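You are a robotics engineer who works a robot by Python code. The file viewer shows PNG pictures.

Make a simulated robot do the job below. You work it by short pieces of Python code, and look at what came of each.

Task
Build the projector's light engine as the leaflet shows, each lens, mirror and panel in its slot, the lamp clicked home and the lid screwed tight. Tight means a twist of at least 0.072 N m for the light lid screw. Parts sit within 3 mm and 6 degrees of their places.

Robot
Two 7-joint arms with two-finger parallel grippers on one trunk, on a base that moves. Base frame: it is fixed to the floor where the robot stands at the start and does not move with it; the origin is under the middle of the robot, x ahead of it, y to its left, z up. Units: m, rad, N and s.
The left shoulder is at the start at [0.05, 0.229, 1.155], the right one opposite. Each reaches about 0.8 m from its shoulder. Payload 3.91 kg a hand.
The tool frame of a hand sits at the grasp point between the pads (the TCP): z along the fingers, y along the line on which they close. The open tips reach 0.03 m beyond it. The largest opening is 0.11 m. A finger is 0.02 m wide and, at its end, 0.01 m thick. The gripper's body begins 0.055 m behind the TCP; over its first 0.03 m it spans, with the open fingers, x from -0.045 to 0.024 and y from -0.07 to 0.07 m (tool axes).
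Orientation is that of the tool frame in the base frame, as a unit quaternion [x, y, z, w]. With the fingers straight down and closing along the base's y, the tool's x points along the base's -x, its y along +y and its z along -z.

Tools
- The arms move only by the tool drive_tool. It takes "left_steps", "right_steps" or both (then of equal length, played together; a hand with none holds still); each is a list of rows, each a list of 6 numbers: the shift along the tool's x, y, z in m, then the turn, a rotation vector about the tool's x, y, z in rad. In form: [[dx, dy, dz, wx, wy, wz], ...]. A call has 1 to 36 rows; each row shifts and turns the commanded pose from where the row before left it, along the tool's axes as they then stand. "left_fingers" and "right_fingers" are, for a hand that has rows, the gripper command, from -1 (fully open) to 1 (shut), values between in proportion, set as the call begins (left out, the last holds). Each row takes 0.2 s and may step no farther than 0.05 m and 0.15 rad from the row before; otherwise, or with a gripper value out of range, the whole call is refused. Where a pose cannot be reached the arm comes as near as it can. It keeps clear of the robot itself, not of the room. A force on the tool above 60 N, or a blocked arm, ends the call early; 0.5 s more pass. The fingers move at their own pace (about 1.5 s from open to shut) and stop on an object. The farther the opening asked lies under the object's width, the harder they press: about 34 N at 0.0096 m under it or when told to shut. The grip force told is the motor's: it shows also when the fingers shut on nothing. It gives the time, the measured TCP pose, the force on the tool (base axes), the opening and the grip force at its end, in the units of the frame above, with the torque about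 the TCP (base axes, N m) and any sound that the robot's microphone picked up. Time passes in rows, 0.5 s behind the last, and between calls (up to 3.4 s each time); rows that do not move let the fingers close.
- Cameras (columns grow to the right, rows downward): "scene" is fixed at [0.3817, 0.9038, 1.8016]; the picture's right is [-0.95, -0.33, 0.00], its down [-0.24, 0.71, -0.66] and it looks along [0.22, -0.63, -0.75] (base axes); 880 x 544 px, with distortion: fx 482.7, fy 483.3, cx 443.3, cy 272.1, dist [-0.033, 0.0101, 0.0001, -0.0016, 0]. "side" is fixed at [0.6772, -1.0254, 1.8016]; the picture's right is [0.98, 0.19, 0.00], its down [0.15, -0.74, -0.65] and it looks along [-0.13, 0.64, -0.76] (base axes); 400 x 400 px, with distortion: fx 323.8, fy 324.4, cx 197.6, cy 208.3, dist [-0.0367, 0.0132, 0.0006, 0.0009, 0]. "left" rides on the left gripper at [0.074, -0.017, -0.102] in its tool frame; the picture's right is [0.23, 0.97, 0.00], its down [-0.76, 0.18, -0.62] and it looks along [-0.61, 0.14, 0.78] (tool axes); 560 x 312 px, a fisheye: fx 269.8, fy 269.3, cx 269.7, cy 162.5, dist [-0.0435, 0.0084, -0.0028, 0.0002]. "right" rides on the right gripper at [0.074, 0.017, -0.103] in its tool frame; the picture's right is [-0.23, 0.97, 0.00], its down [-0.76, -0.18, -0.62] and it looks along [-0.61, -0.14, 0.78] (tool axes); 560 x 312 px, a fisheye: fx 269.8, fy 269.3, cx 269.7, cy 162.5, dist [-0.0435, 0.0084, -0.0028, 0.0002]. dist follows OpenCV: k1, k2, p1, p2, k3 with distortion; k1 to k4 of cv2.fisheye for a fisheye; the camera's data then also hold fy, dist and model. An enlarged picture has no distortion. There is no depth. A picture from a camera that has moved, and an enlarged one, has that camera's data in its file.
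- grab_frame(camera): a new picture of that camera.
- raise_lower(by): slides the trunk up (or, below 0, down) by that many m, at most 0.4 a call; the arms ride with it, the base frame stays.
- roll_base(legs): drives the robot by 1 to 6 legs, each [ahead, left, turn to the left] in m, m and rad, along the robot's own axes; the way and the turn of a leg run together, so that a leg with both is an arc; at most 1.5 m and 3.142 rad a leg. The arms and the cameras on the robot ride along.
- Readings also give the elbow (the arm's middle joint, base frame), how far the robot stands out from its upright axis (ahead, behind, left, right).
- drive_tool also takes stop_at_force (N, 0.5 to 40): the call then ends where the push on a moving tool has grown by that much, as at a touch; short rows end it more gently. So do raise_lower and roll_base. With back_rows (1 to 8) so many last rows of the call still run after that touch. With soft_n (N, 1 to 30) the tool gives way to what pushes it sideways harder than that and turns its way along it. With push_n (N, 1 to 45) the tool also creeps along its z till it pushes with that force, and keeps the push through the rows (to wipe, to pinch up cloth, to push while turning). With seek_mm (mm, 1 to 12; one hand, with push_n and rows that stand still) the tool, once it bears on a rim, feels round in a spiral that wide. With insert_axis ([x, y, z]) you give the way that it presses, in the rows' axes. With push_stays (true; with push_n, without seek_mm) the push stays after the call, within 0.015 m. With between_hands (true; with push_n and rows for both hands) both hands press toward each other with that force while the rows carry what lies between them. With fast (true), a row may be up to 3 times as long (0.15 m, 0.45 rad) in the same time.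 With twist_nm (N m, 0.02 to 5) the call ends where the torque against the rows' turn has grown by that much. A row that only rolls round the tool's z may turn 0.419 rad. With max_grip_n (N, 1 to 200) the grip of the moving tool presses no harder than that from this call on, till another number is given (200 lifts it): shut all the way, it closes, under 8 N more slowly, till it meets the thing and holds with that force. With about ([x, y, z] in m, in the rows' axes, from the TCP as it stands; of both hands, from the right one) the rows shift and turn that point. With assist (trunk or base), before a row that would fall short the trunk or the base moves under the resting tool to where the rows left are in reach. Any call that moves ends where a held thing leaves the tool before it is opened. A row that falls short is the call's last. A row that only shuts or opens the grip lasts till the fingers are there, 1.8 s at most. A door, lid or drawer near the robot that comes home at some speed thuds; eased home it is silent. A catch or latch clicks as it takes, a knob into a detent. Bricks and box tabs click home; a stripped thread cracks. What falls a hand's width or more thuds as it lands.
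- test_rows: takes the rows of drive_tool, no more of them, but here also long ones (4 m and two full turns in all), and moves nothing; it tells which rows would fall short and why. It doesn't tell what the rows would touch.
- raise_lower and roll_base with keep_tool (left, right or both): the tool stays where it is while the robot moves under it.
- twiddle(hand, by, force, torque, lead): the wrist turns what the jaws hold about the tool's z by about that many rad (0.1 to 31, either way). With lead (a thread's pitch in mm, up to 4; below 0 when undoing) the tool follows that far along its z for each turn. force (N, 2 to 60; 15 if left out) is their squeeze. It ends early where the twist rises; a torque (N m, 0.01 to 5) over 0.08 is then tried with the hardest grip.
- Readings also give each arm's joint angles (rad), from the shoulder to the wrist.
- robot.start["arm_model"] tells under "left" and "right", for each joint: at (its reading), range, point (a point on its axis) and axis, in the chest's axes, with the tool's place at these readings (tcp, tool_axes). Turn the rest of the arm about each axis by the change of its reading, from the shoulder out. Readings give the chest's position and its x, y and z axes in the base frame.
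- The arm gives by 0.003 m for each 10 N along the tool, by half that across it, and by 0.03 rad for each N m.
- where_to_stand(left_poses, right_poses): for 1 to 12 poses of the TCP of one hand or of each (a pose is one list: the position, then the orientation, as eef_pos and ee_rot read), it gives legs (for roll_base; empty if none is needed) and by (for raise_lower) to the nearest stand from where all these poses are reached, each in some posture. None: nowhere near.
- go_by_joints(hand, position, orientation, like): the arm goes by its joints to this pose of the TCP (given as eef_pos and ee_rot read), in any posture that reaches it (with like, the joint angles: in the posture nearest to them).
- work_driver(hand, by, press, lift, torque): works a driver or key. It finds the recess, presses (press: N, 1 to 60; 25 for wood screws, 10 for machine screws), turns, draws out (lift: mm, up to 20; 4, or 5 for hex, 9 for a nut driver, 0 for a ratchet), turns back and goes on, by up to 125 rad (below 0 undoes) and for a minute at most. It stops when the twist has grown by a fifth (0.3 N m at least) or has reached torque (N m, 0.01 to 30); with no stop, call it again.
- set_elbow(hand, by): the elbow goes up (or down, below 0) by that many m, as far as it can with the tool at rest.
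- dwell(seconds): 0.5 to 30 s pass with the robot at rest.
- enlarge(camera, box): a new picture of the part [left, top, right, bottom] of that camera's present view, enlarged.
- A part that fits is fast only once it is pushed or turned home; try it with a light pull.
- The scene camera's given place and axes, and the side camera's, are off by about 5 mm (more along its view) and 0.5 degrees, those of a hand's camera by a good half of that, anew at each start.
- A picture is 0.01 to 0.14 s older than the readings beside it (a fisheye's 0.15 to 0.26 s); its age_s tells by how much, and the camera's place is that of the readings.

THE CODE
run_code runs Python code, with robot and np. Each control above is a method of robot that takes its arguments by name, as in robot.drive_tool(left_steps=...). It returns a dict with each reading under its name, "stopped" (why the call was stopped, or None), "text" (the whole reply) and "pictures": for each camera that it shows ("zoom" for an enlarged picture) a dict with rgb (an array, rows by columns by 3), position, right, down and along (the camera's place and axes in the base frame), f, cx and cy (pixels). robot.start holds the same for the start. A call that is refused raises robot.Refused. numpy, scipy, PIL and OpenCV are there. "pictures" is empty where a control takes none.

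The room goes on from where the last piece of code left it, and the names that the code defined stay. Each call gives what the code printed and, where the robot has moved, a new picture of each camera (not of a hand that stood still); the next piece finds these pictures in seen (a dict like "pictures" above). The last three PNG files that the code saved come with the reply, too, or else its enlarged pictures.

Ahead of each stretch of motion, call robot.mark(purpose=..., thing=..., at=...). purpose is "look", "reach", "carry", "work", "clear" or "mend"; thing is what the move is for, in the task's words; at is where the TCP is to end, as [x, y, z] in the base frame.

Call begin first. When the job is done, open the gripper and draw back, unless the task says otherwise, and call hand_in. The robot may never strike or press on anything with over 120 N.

Request:
begin()

```text
The code runs in /workdir/runs/start0.
time: 0.0
left_eef_pos: [0.4165, -0.0079, 1.2084]
left_ee_rot: [-0.002, 1.0, 0.0, 0.0]
left_force: [0.2, 0.0, 0.2]
left_ft_torque: [0.0, 0.0, -0.03]
left_finger_gap: 0.1098
left_finger_force: 0.1
left_joint angles: [2.072, 0.171, -1.45, 1.363, -1.114, 1.854, -1.852]
left_elbow: [0.3232, 0.262, 1.3078]
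right_eef_pos: [0.3071, -0.3691, 1.1846]
right_ee_rot: [0.0, 1.0, -0.001, 0.0]
right_force: [0.2, 0.3, 0.3]
right_ft_torque: [0.05, 0.0, 0.04]
right_finger_gap: 0.1101
right_finger_force: 0.1
right_joint angles: [-0.019, 1.901, 0.585, 1.991, -1.012, 1.909, -2.522]
right_elbow: [0.0688, -0.5184, 1.2647]
trunk travel left (down, up): [-0.375, 0.128]
robot x, y, heading: [0.0005, -0.0006, 0.002]
stands out: [0.462, 0.295, 0.324, 0.589]
chest position: [-0.0, -0.0007, 1.1555]
chest axes: [[1.0, 0.0, 0.0], [0.0, 1.0, 0.0], [0.0, 0.0, 1.0]]
at 0 s; pictures: scene, right, left, side
```

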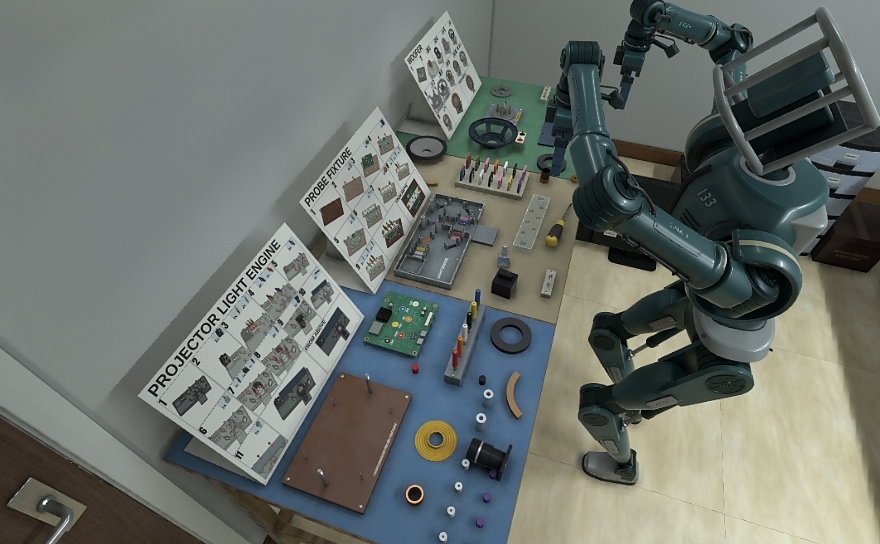

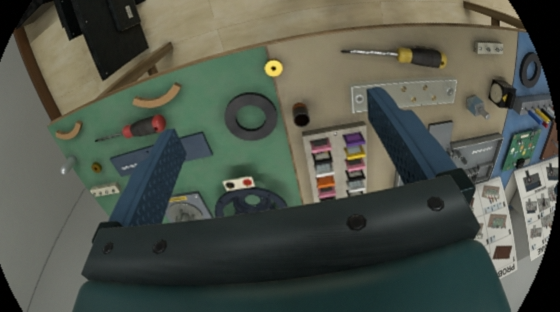

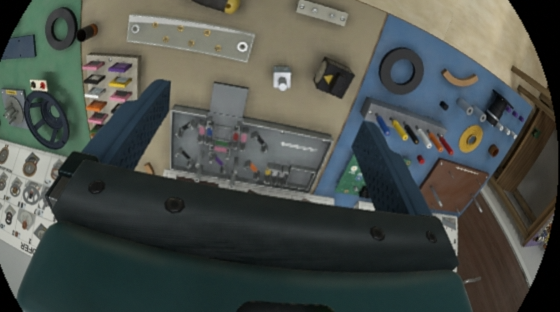

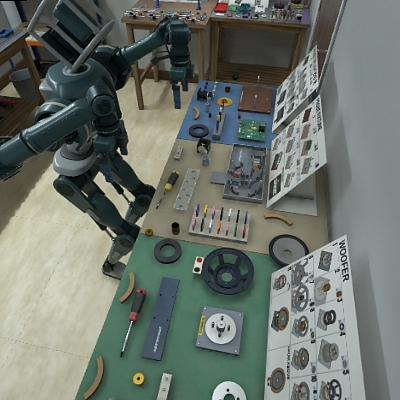

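```python
from PIL import Image
import json
print(robot.start.keys())
print({k:v for k,v in robot.start.items() if k not in ('pictures',)})
for c,p in robot.start['pictures'].items():
    print(c,{k:(v if k!='rgb' else v.shape) for k,v in p.items()})
r=robot.enlarge(camera='scene',box=[130,215,375,490])
print(r['text'])
p=r['pictures']['zoom']; print({k:(v if k!='rgb' else v.shape) for k,v in p.items()})
Image.fromarray(p['rgb']).save('leaf.png')
r=robot.enlarge(camera='scene',box=[385,140,595,310])
Image.fromarray(r['pictures']['zoom']['rgb']).save('work.png')
```

```text
dict_keys(['stopped', 'text', 'time', 'left_eef_pos', 'left_ee_rot', 'left_force', 'left_ft_torque', 'left_finger_gap', 'left_finger_force', 'left_joint angles', 'left_elbow', 'right_eef_pos', 'right_ee_rot', 'right_force', 'right_ft_torque', 'right_finger_gap', 'right_finger_force', 'right_joint angles', 'right_elbow', 'trunk travel left (down, up)', 'robot x, y, heading', 'stands out', 'chest position', 'chest axes', 'pictures', 'arm_model'])
{'stopped': None, 'text': 'time: 0.0\nleft_eef_pos: [0.4165, -0.0079, 1.2084]\nleft_ee_rot: [-0.002, 1.0, 0.0, 0.0]\nleft_force: [0.2, 0.0, 0.2]\nleft_ft_torque: [0.0, 0.0, -0.03]\nleft_finger_gap: 0.1098\nleft_finger_force: 0.1\nleft_joint angles: [2.072, 0.171, -1.45, 1.363, -1.114, 1.854, -1.852]\nleft_elbow: [0.3232, 0.262, 1.3078]\nright_eef_pos: [0.3071, -0.3691, 1.1846]\nright_ee_rot: [0.0, 1.0, -0.001, 0.0]\nright_force: [0.2, 0.3, 0.3]\nright_ft_torque: [0.05, 0.0, 0.04]\nright_finger_gap: 0.1101\nright_finger_force: 0.1\nright_joint angles: [-0.019, 1.901, 0.585, 1.991, -1.012, 1.909, -2.522]\nright_elbow: [0.0688, -0.5184, 1.2647]\ntrunk travel left (down, up): [-0.375, 0.128]\nrobot x, y, heading: [0.0005, -0.0006, 0.002]\nstands out: [0.462, 0.295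, 0.324, 0.589]\nchest position: [-0.0, -0.0007, 1.1555]\nchest axes: [[1.0, 0.0, 0.0], [0.0, 1.0, 0.0], [0.0, 0.0, 1.0]]', 'time': 0.0, 'left_eef_pos': [0.4165, -0.0079, 1.2084], 'left_ee_rot': [-0.002, 1.0, 0.0, 0.0], 'left_force': [0.2, 0.0, 0.2], 'left_ft_torque': [0.0, 0.0, -0.03], 'left_finger_gap': 0.1098, 'left_finger_force': 0.1, 'left_joint angles': [2.072, 0.171, -1.45, 1.363, -1.114, 1.854, -1.852], 'left_elbow': [0.3232, 0.262, 1.3078], 'right_eef_pos': [0.3071, -0.3691, 1.1846], 'right_ee_rot': [0.0, 1.0, -0.001, 0.0], 'right_force': [0.2, 0.3, 0.3], 'right_ft_torque': [0.05, 0.0, 0.04], 'right_finger_gap': 0.1101, 'right_finger_force': 0.1, 'right_joint angles': [-0.019, 1.901, 0.585, 1.991, -1.012, 1.909, -2.522], 'right_elbow': [0.0688, -0.5184, 1.2647], 'trunk travel left (down, up)': [-0.375, 0.128], 'robot x, y, heading': [0.0005, -0.0006, 0.002], 'stands out': [0.462, 0.295, 0.324, 0.589], 'chest position': [-0.0, -0.0007, 1.1555], 'chest axes': [[1.0, 0.0, 0.0], [0.0, 1.0, 0.0], [0.0, 0.0, 1.0]], 'arm_model': {'left': {'at': [2.07136, 0.17122, -1.45037, 1.3624, -1.11335, 1.85406, -1.85179], 'range': [[-1.15192, 2.96706], [-0.40143, 2.56563], [-2.56563, 2.56563], [0.03491, 2.51327], [-2.86234, 2.86234], [-2.00713, 2.00713], [-3.00197, 3.00197]], 'point': [[0.05, 0.1646, 0.0], [0.05, 0.229, 0.0], [0.1304, 0.2448, 0.044], [0.3198, 0.2622, 0.1503], [0.362, 0.1811, 0.1857], [0.4166, -0.0069, 0.2429], [0.4167, -0.007, 0.1879]], 'axis': [[0.0, -1.0, 0.0], [-0.4799, 0.0, 0.8773], [-0.8645, -0.1703, -0.4729], [0.4943, -0.1183, -0.8612], [-0.2676, 0.9218, -0.2803], [0.9603, 0.2789, 0.0001], [-0.0004, 0.0008, 1.0]], 'slides': [False, False, False, False, False, False, False], 'tcp': [0.4167, -0.0071, 0.0529], 'tool_axes': [[-1.0, -0.0016, -0.0004], [-0.0016, 1.0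, -0.0008], [0.0004, -0.0008, -1.0]]}, 'right': {'at': [-0.0192, 1.89979, 0.58451, 1.99072, -1.01194, 1.90869, -2.52165], 'range': [[-1.15192, 2.96706], [-0.40143, 2.56563], [-2.56563, 2.56563], [0.03491, 2.51327], [-2.86234, 2.86234], [-2.00713, 2.00713], [-3.00197, 3.00197]], 'point': [[0.05, -0.1646, 0.0], [0.05, -0.229, 0.0], [0.0506, -0.317, 0.03], [0.0688, -0.5188, 0.1103], [0.1495, -0.482, 0.152], [0.3062, -0.37, 0.2194], [0.3062, -0.3701, 0.1644]], 'axis': [[0.0, -1.0, 0.0], [-0.9998, 0.0, 0.0191], [0.0062, -0.9464, 0.3231], [-0.5367, 0.2695, 0.7996], [0.7679, 0.5487, 0.3305], [-0.581, 0.8139, -0.0012], [-0.0002, -0.0016, -1.0]], 'slides': [False, False, False, False, False, False, False], 'tcp': [0.3061, -0.3703, 0.0294], 'tool_axes': [[-1.0, -0.0001, 0.0002], [-0.0001, 1.0, -0.0016], [-0.0002, -0.0016, -1.0]]}}}
scene {'position': array([0.3817, 0.9038, 1.8016]), 'right': array([-0.9456, -0.3253,  0.    ]), 'down': array([-0.2432,  0.707 , -0.6641]), 'along': array([ 0.216 , -0.6279, -0.7477]), 'f': 482.7, 'cx': 443.3, 'cy': 272.1, 'fy': 483.3, 'dist': array([-0.033 ,  0.0101,  0.0001, -0.0016,  0.    ]), 'model': 'radial', 'age_s': 0.044, 'rgb': (544, 880, 3)}
right {'position': array([ 0.2327, -0.3533,  1.2884]), 'right': array([ 0.2268,  0.974 , -0.0025]), 'down': array([ 0.7614, -0.1756,  0.6241]), 'along': array([ 0.6073, -0.1435, -0.7814]), 'f': 269.8, 'cx': 269.7, 'cy': 162.5, 'fy': 269.3, 'dist': array([-0.0435,  0.0084, -0.0028,  0.0002]), 'model': 'fisheye', 'age_s': 0.231, 'rgb': (312, 560, 3)}
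left {'position': array([ 0.3434, -0.0256,  1.3106]), 'right': array([-0.229 ,  0.9734, -0.0011]), 'down': array([0.7612, 0.1798, 0.6232]), 'along': array([ 0.6068,  0.1419, -0.7821]), 'f': 269.8, 'cx': 269.7, 'cy': 162.5, 'fy': 269.3, 'dist': array([-0.0435,  0.0084, -0.0028,  0.0002]), 'model': 'fisheye', 'age_s': 0.171, 'rgb': (312, 560, 3)}
side {'position': array([ 0.6772, -1.0254,  1.8016]), 'right': array([0.981 , 0.1941, 0.    ]), 'down': array([ 0.1474, -0.7449, -0.6507]), 'along': array([-0.1263,  0.6383, -0.7594]), 'f': 323.8, 'cx': 197.6, 'cy': 208.3, 'fy': 324.4, 'dist': array([-0.0367,  0.0132,  0.0006,  0.0009,  0.    ]), 'model': 'radial', 'age_s': 0.048, 'rgb': (400, 400, 3)}
1.95 times; it has an f, cx and cy of its own
{'position': array([0.3817, 0.9038, 1.8016]), 'right': array([-0.9456, -0.3253,  0.    ]), 'down': array([-0.2432,  0.707 , -0.6641]), 'along': array([ 0.216 , -0.6279, -0.7477]), 'f': 939.3, 'cx': 815.3, 'cy': 112.1, 'age_s': 0.044, 'rgb': (542, 880, 3)}
at 0 s; pictures: leaf.png, work.png
```

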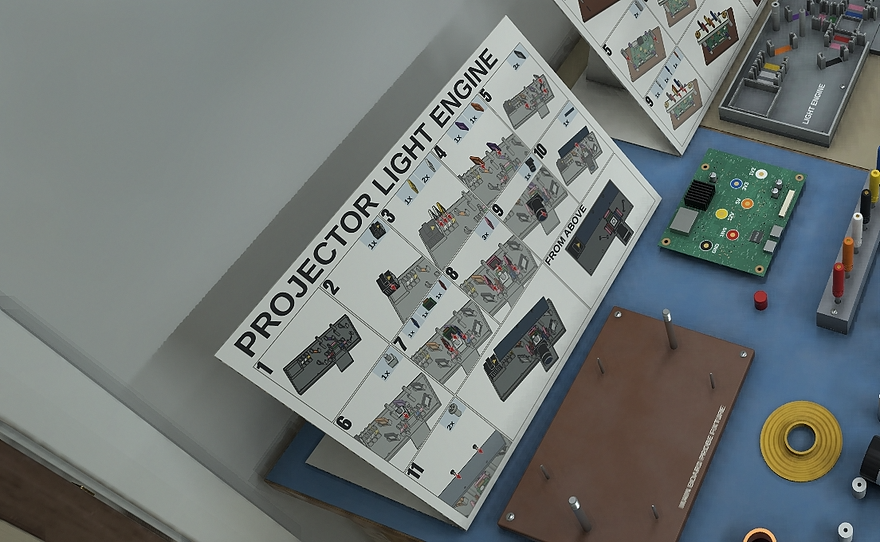

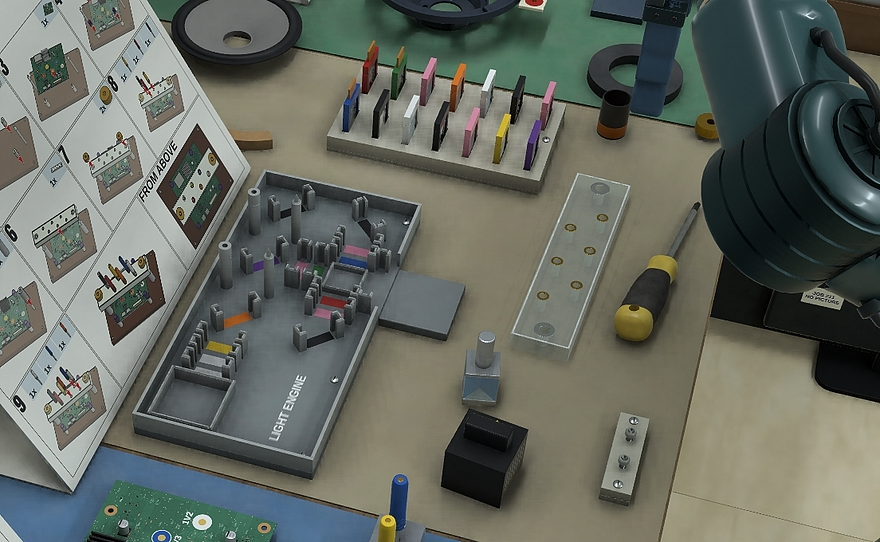

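```python
import cv2
from scipy.spatial.transform import Rotation as R
def proj(p,X):
    X=np.asarray(X,float)
    d=X-np.asarray(p['position'])
    x=d@np.asarray(p['right']);y=d@np.asarray(p['down']);z=d@np.asarray(p['along'])
    m=p.get('model')
    f=p['f'];fy=p.get('fy',f)
    if m=='fisheye':
        r=np.sqrt(x*x+y*y)+1e-12; th=np.arctan2(r,z);k=p['dist']
        td=th*(1+k[0]*th**2+k[1]*th**4+k[2]*th**6+k[3]*th**8)
        a=x/r*td;b=y/r*td
    elif m=='radial':
        a=x/z;b=y/z;k=p['dist'];r2=a*a+b*b
        g=1+k[0]*r2+k[1]*r2*r2+k[4]*r2**3
        a,b=a*g+2*k[2]*a*b+k[3]*(r2+2*a*a), b*g+k[2]*(r2+2*b*b)+2*k[3]*a*b
    else:
        a=x/z;b=y/z
    return np.stack([f*a+p['cx'],fy*b+p['cy']],-1)
def ray(p,uv):
    uv=np.asarray(uv,float)
    f=p['f'];fy=p.get('fy',f);m=p.get('model')
    a=(uv[...,0]-p['cx'])/f;b=(uv[...,1]-p['cy'])/fy
    if m=='fisheye':
        td=np.sqrt(a*a+b*b)+1e-12;k=p['dist'];th=td.copy() if hasattr(td,'copy') else td
        for _ in range(20):
            th=td/(1+k[0]*th**2+k[1]*th**4+k[2]*th**6+k[3]*th**8)
        x=a/td*np.sin(th);y=b/td*np.sin(th);z=np.cos(th)
    elif m=='radial':
        k=p['dist'];x=a;y=b
        for _ in range(20):
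            r2=x*x+y*y;g=1+k[0]*r2+k[1]*r2*r2+k[4]*r2**3
            x,y=(a-2*k[2]*x*y-k[3]*(r2+2*x*x))/g,(b-k[2]*(r2+2*y*y)-2*k[3]*x*y)/g
        z=np.ones_like(x)
    else:
        x=a;y=b;z=np.ones_like(a)
    d=np.asarray(x)[...,None]*np.asarray(p['right'])+np.asarray(y)[...,None]*np.asarray(p['down'])+np.asarray(z)[...,None]*np.asarray(p['along'])
    return d/np.linalg.norm(d,axis=-1,keepdims=True)
def onz(p,uv,z):
    d=ray(p,uv);o=np.asarray(p['position'])
    t=(z-o[2])/d[...,2]
    return o+np.asarray(t)[...,None]*d
def tri(obs):
    A=np.zeros((3,3));b=np.zeros(3)
    for p,uv in obs:
        d=ray(p,uv);M=np.eye(3)-np.outer(d,d);A+=M;b+=M@np.asarray(p['position'])
    X=np.linalg.solve(A,b)
    res=[np.linalg.norm(np.cross(ray(p,uv),X-np.asarray(p['position']))) for p,uv in obs]
    return X,np.round(res,4)
def zoom(cam,box):
    r=robot.enlarge(camera=cam,box=[int(v) for v in box]);return r['pictures']['zoom']
def save(a,n):
    Image.fromarray(np.ascontiguousarray(a).astype(np.uint8)).save(n)
def mosaic(cam,box,w,h,ov=0.85):
    out=[]
    l,t,r,b=box
    nx=max(1,int(np.ceil((r-l-w)/(w*ov)))+1);ny=max(1,int(np.ceil((b-t-h)/(h*ov)))+1)
    for x in np.linspace(l,r-w,nx):
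        for y in np.linspace(t,b-h,ny):
            out.append(zoom(cam,[x,y,x+w,y+h]))
    return out
def render(pics,X):
    acc=np.zeros(X.shape[:2]+(3,));W=np.zeros(X.shape[:2])
    for p in pics:
        uv=proj(p,X).astype(np.float32)
        H_,W_=p['rgb'].shape[:2]
        w=np.clip(np.minimum(np.minimum(uv[...,0],W_-1-uv[...,0]),np.minimum(uv[...,1],H_-1-uv[...,1]))/30,0,1)
        w=w*(((X-p['position'])@p['along'])>0)
        if w.max()<=0: continue
        im=cv2.remap(p['rgb'],uv[...,0],uv[...,1],cv2.INTER_CUBIC)
        acc+=im*w[...,None];W+=w
    return np.clip(acc/np.maximum(W,1e-6)[...,None],0,255).astype(np.uint8)
S0=robot.start['pictures']
z=zoom('scene',[200,300,340,386]);print(z['f']/482.7,z['rgb'].shape)
z=zoom('side',[200,130,266,196]);print(z['f']/323.8,z['rgb'].shape)
z=zoom('left',[200,130,290,180]);print(z['f']/269.8,z['rgb'].shape)
LM=mosaic('scene',[130,215,375,490],140,86)
print(len(LM))
# leaflet corners
sc=S0['scene']
crn=np.array([[139,395],[286,222],[365,318],[265,486]],float)
d=ray(sc,crn)
# rectangle from 4 rays
A=np.stack([-d[1],d[2],-d[3]],1);t=np.linalg.solve(A,-d[0]);P=np.array([d[0],d[1]*t[0],d[2]*t[1],d[3]*t[2]])
print(np.linalg.norm(P[1]-P[0]),np.linalg.norm(P[3]-P[0]),np.dot(P[1]-P[0],P[3]-P[0]))
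LP=P+sc['position']
def leaf(u0,v0,u1,v1,W=1400):
    asp=np.linalg.norm(P[3]-P[0])/np.linalg.norm(P[1]-P[0])
    H=int(W*asp*(v1-v0)/(u1-u0))
    u,v=np.meshgrid(np.linspace(u0,u1,W),np.linspace(v0,v1,H))
    X=LP[0]+u[...,None]*(LP[1]-LP[0])+v[...,None]*(LP[3]-LP[0])
    return render(LM,X)
save(leaf(0,0,1,1,1600),'leaf.png')
```

```text
6.216283405842138 (542, 880, 3)
6.0432365657813465 (400, 400, 3)
6.061527057079318 (560, 560, 3)
8
0.45808017303069326 0.3325355181226666 -0.0025672649216481286
at 0 s; pictures: leaf.png
```

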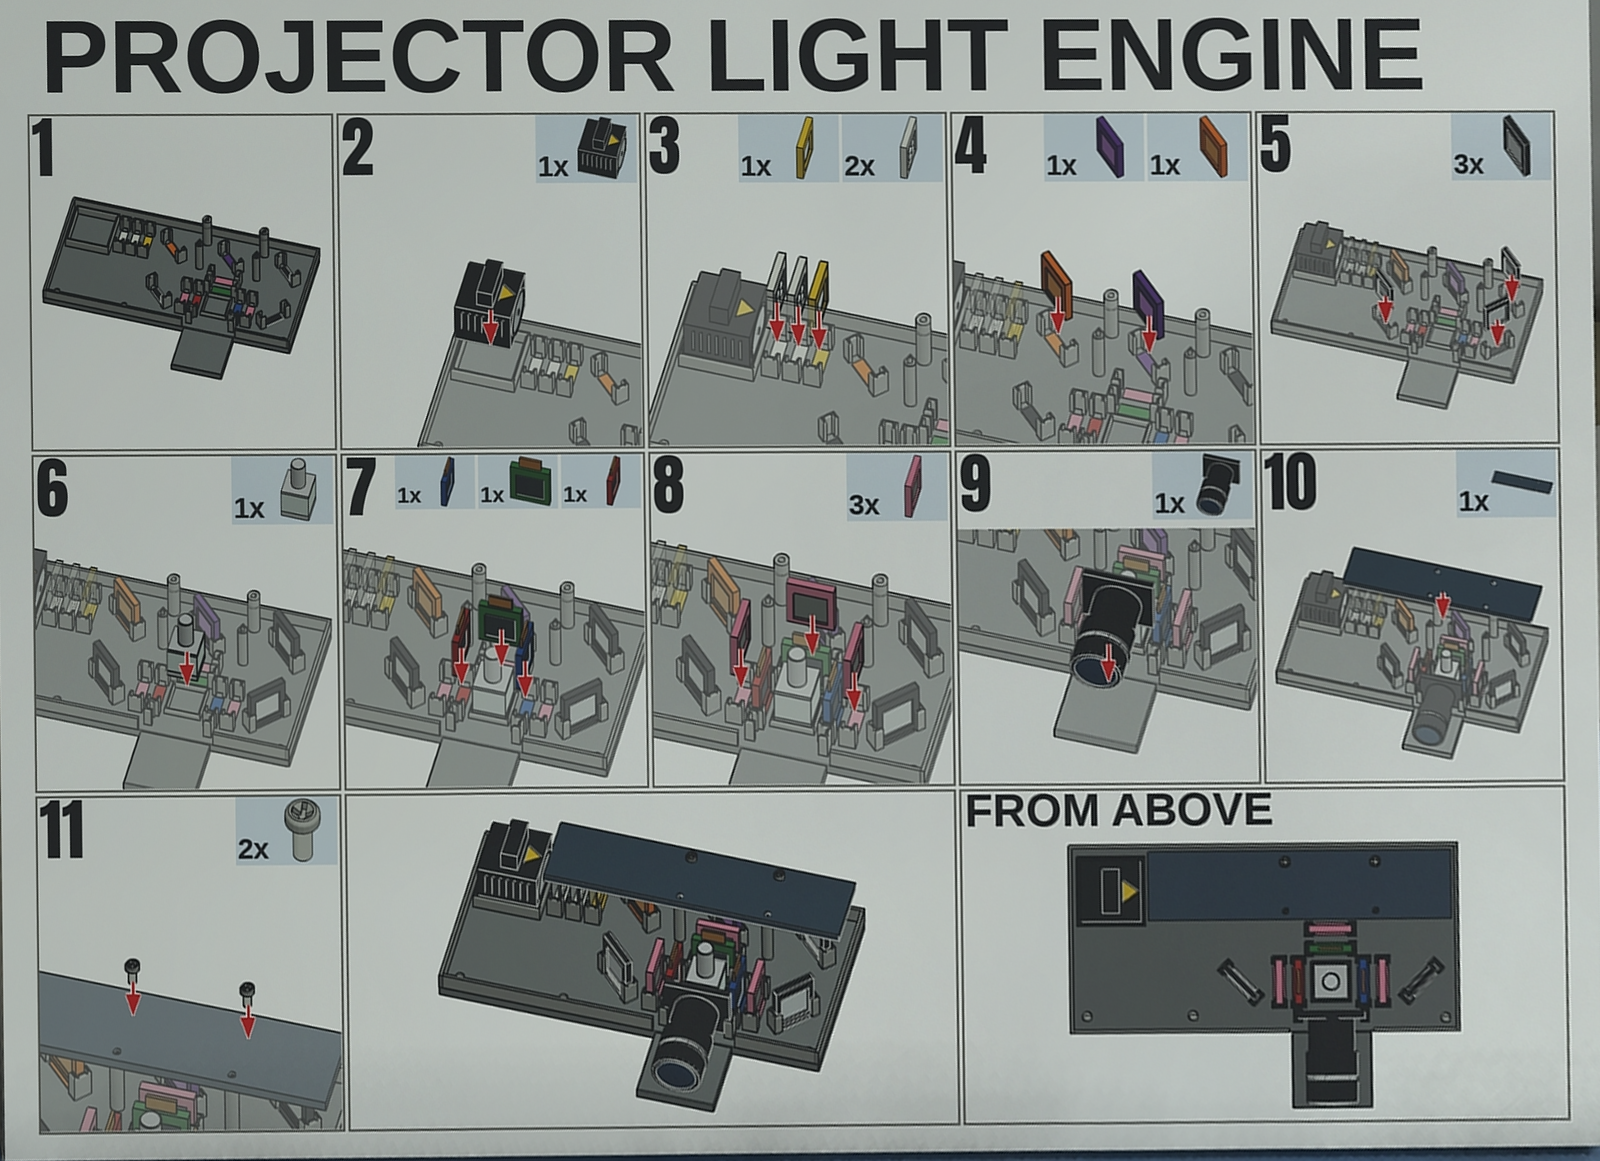

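```python
save(leaf(0.2,0.09,0.8,0.39,1800),'l1.png')
save(leaf(0.0,0.38,0.6,0.69,1800),'l2.png')
save(leaf(0.25,0.67,1,0.99,1800),'l3.png')
```

```text
at 0 s; pictures: l1.png, l2.png, l3.png
```

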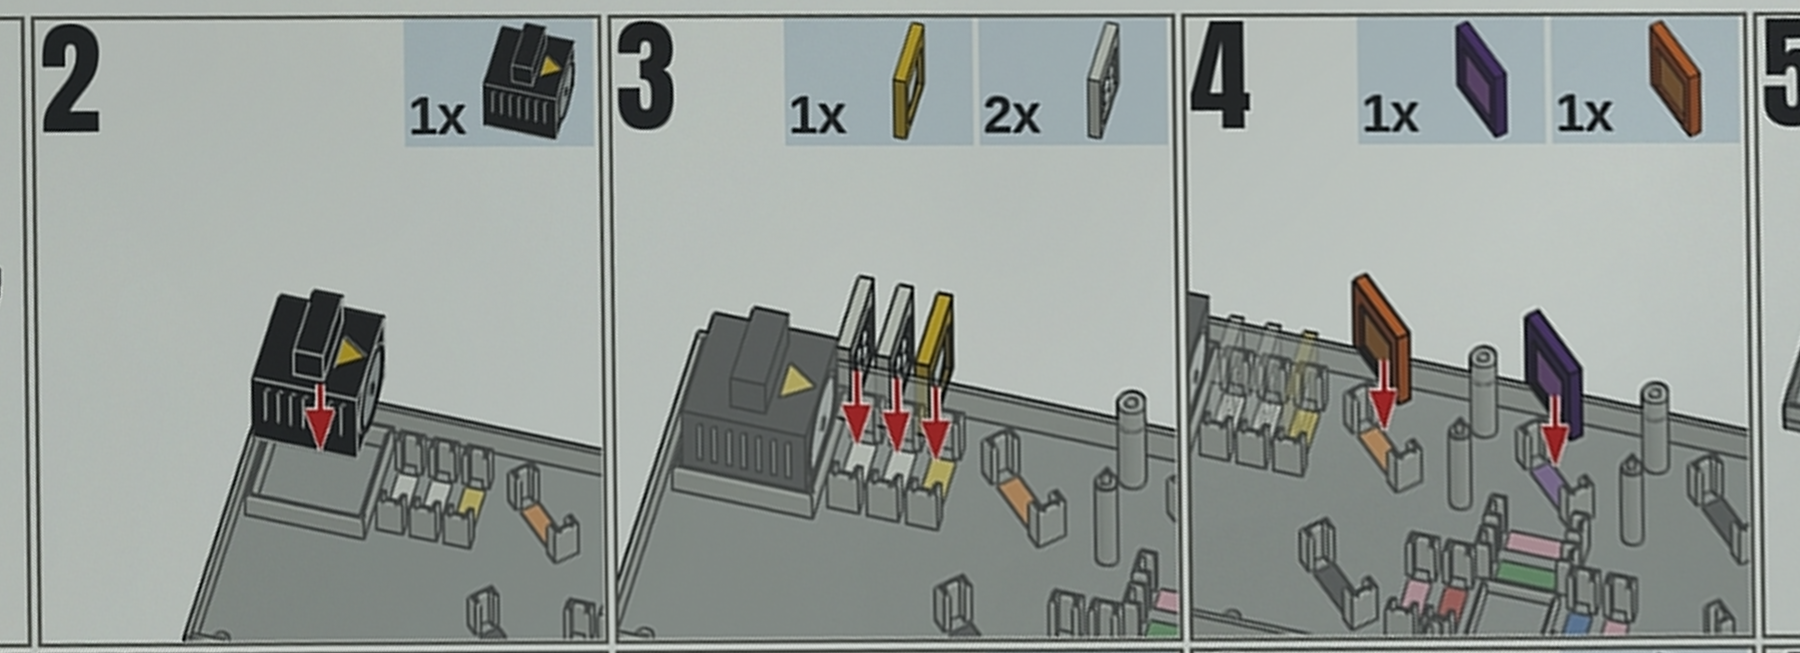

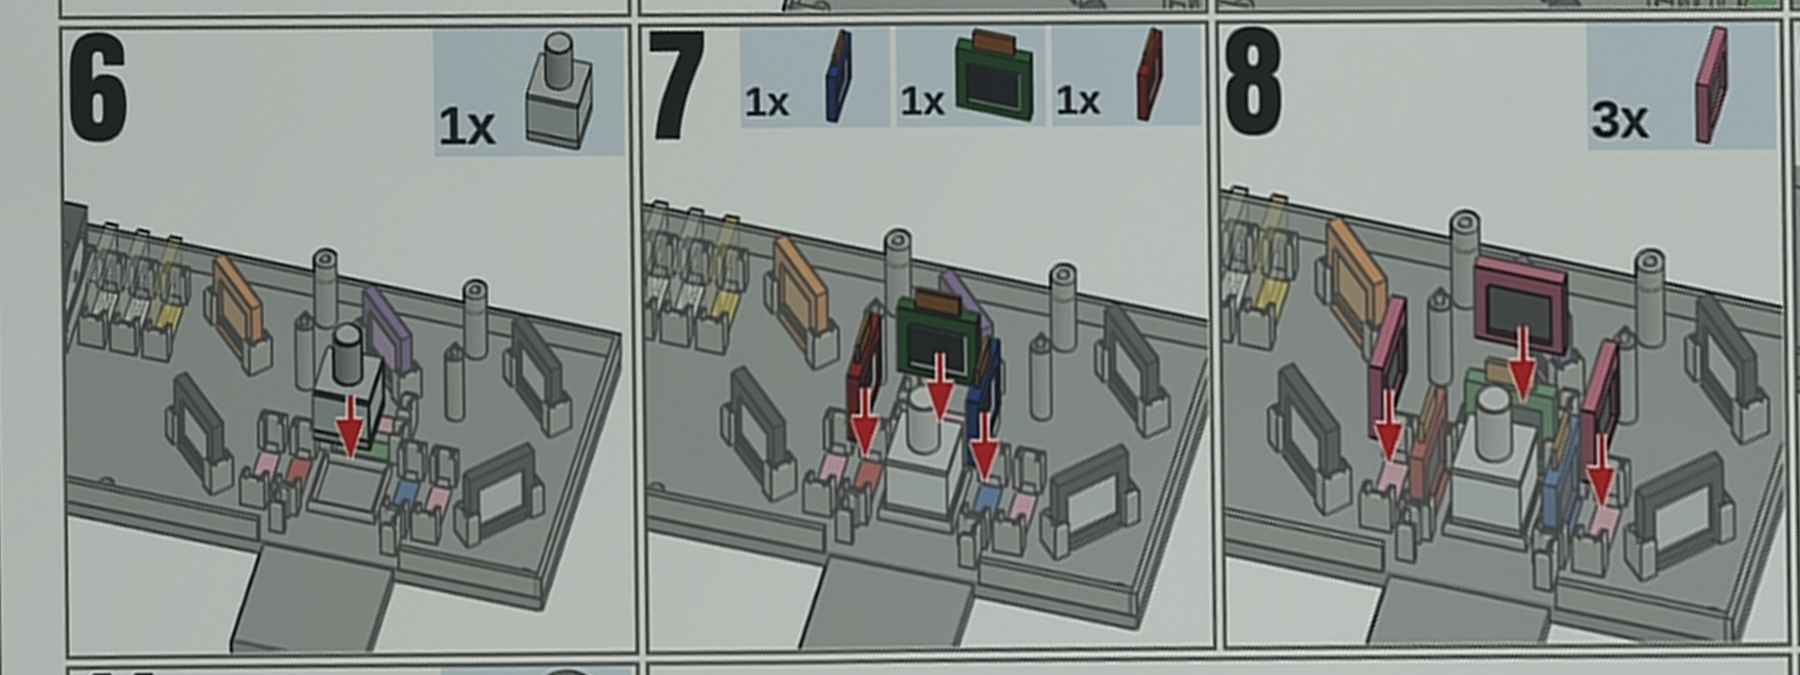

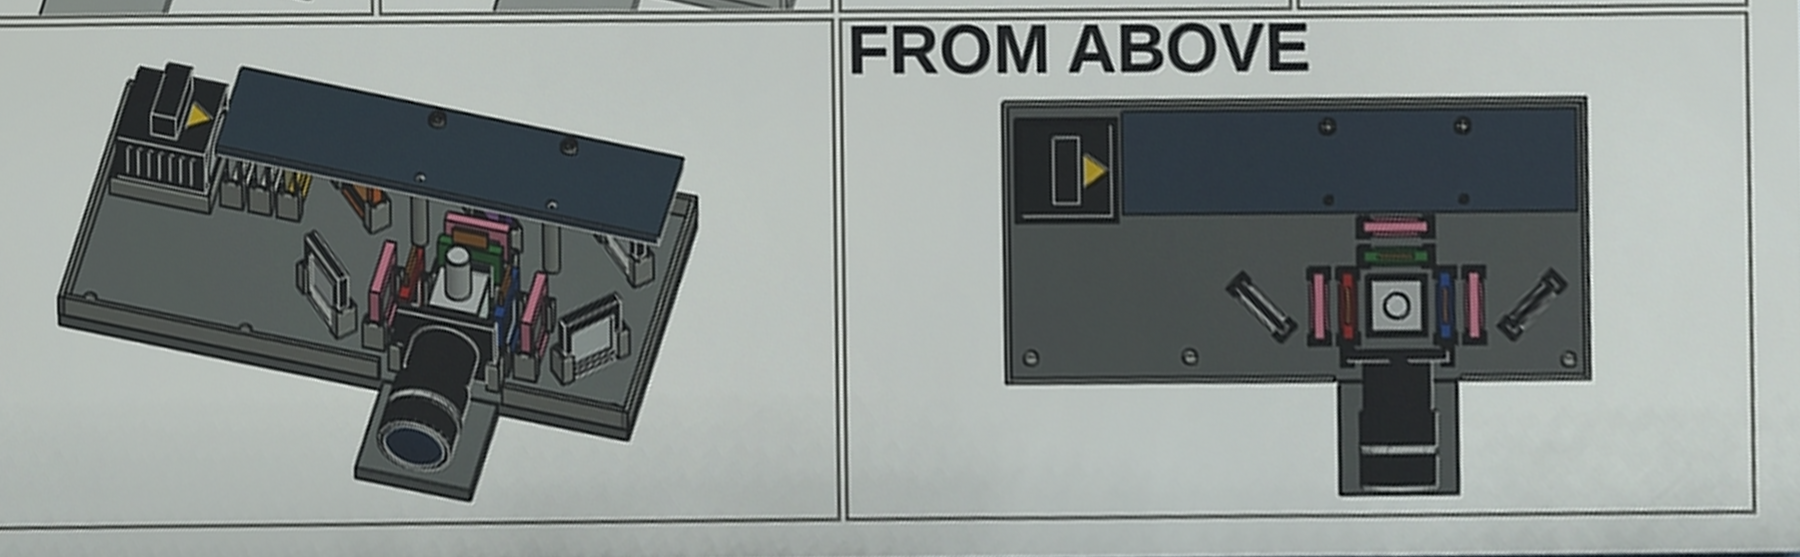

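```python
save(leaf(0.58,0.09,1,0.69,1500),'l4.png')
WM=mosaic('scene',[385,70,595,345],140,86)
BM=mosaic('scene',[380,330,560,544],140,86)
SM=mosaic('side',[90,90,330,400],66,66)
def persp(pics,p,box,s):
    l,t,r,b=box
    u,v=np.meshgrid(np.arange(l,r,1/s),np.arange(t,b,1/s))
    X=p['position']+ray(p,np.stack([u,v],-1))
    return render(pics,X)
save(persp(WM,sc,[385,140,595,310],7),'w1.png')
save(persp(SM,S0['side'],[150,130,300,260],9),'w2.png')
```

```text
at 0 s; pictures: l4.png, w1.png, w2.png
```

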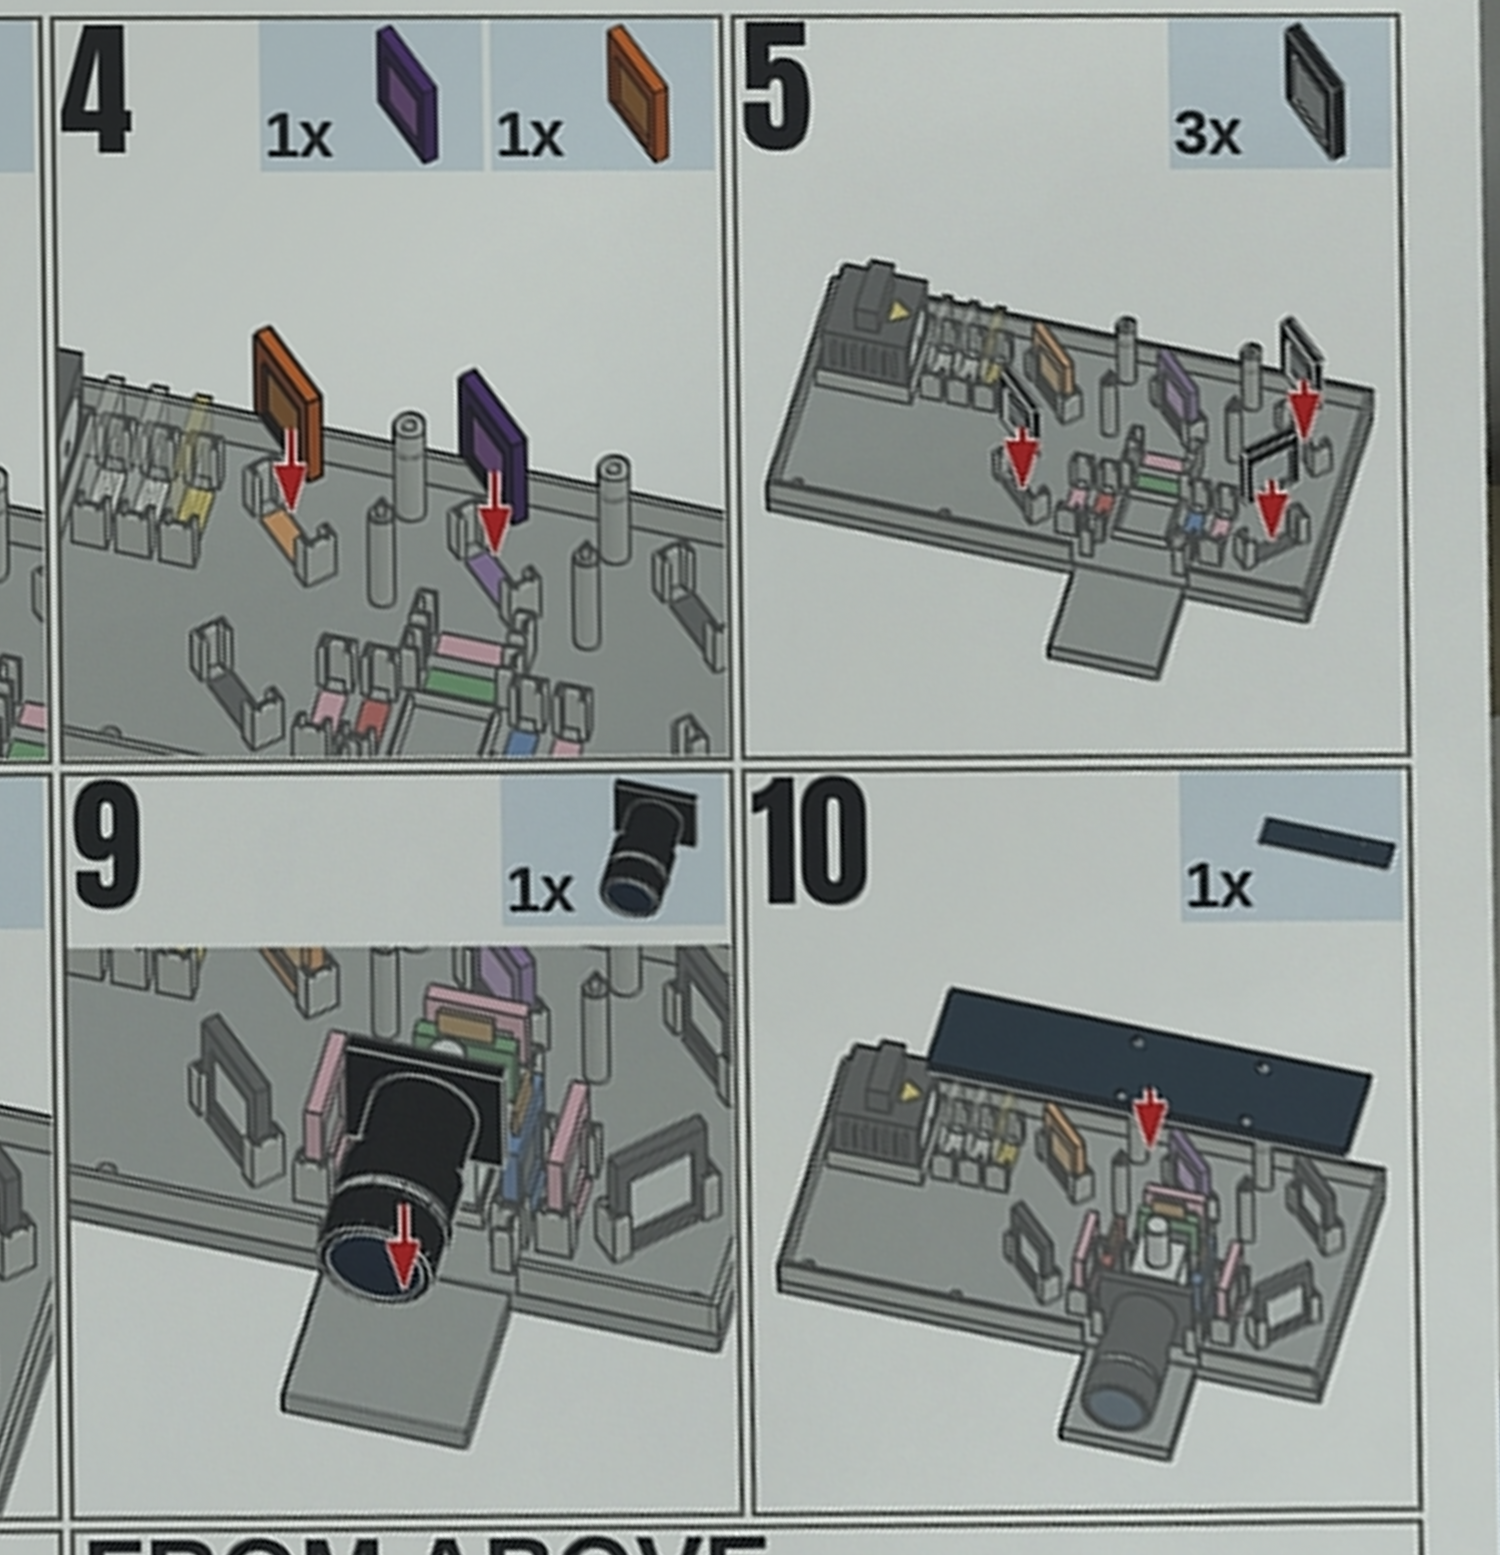

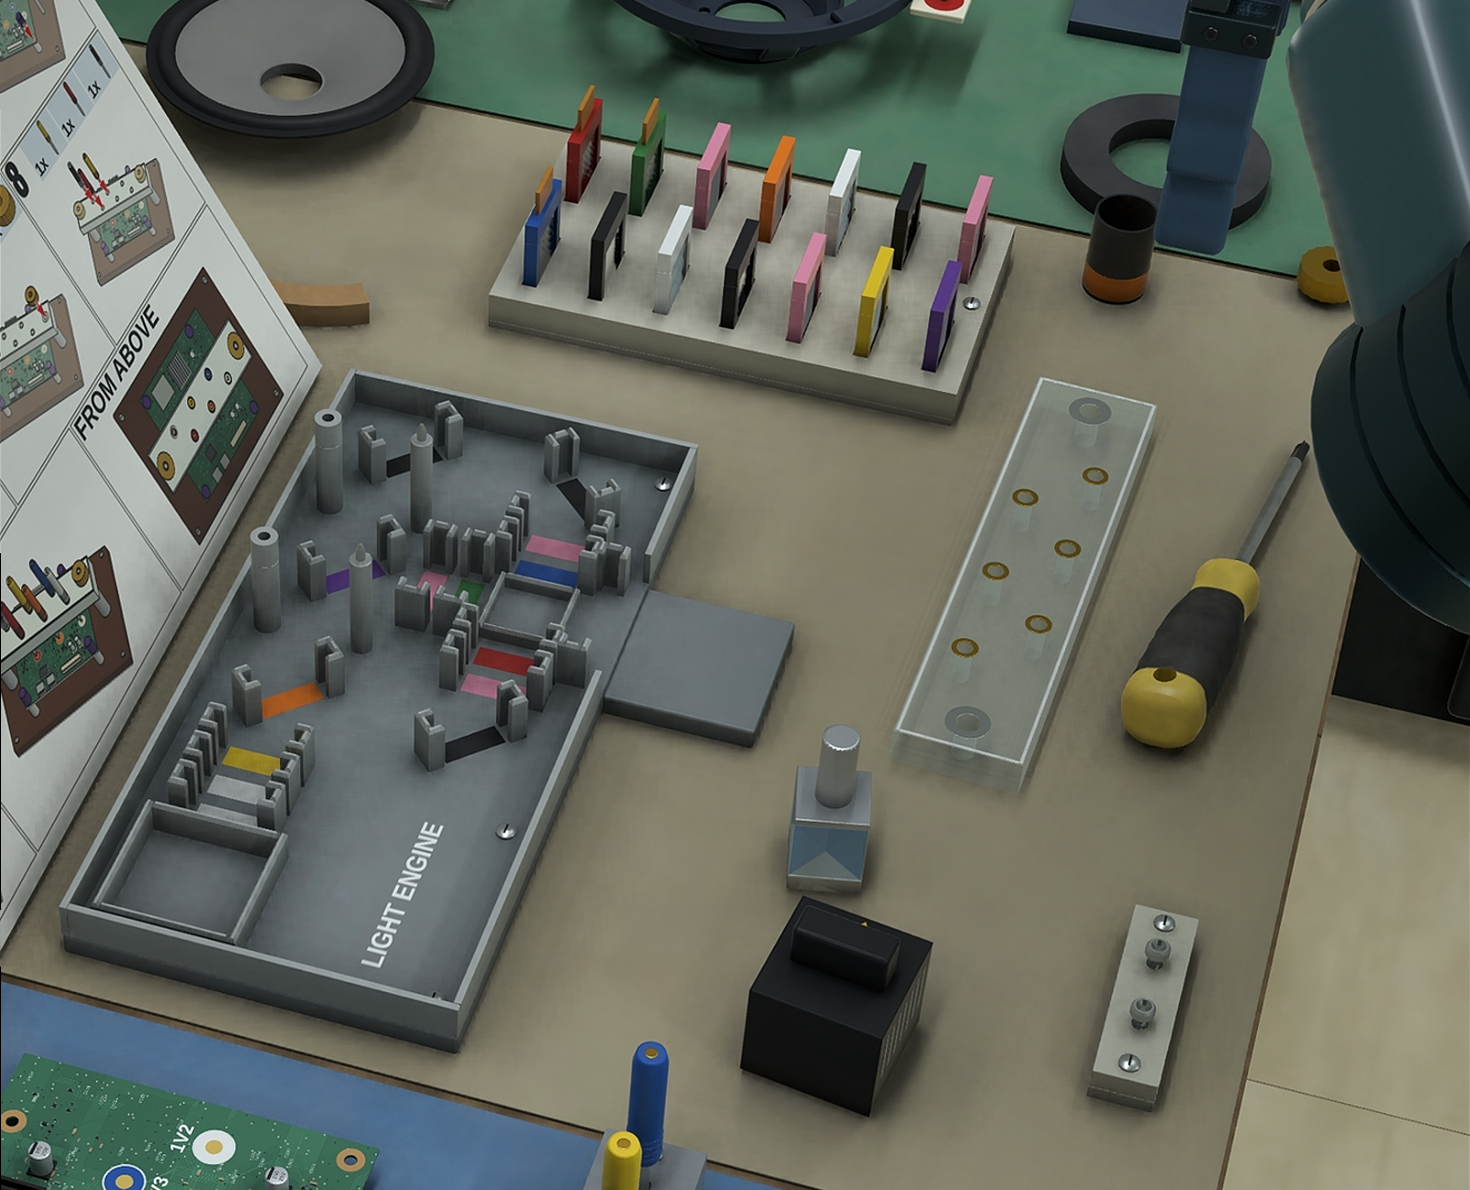

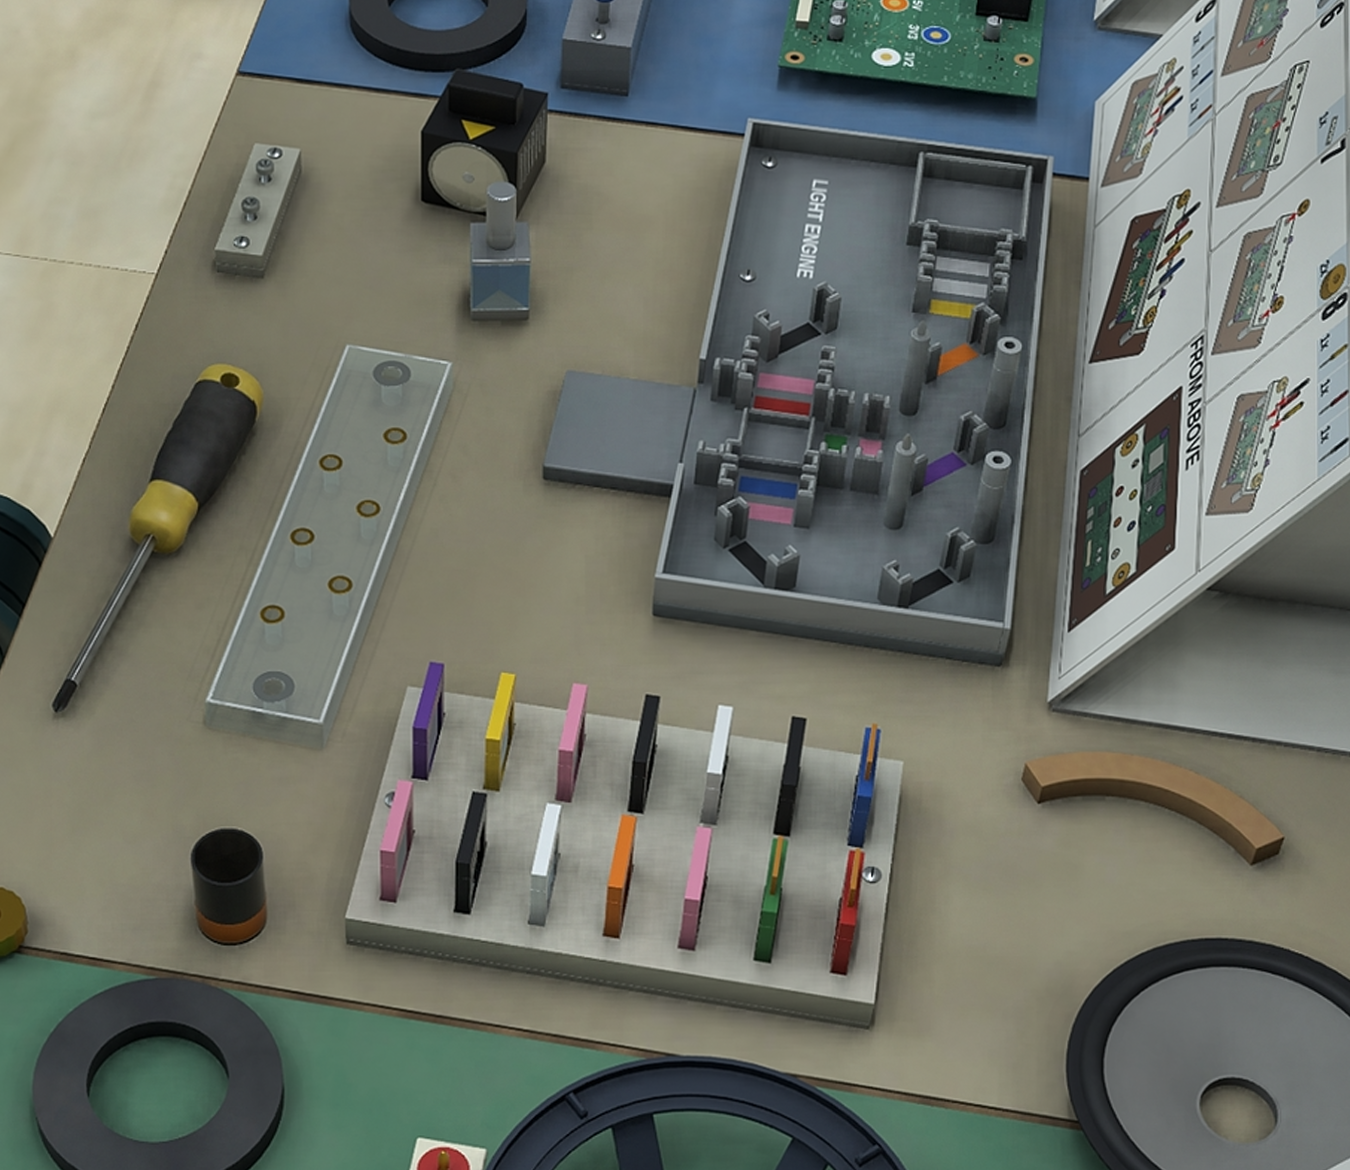

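```python
save(persp(BM,sc,[380,330,560,544],6),'w1.png')
save(persp(SM,S0['side'],[90,230,300,400],7),'w2.png')
LM0=mosaic('left',[40,0,560,220],90,90)
RM0=mosaic('right',[40,0,560,230],90,90)
save(persp(LM0,S0['left'],[40,0,540,220],3.6),'w3.png')
```

```text
at 0 s; pictures: w1.png, w2.png, w3.png
```

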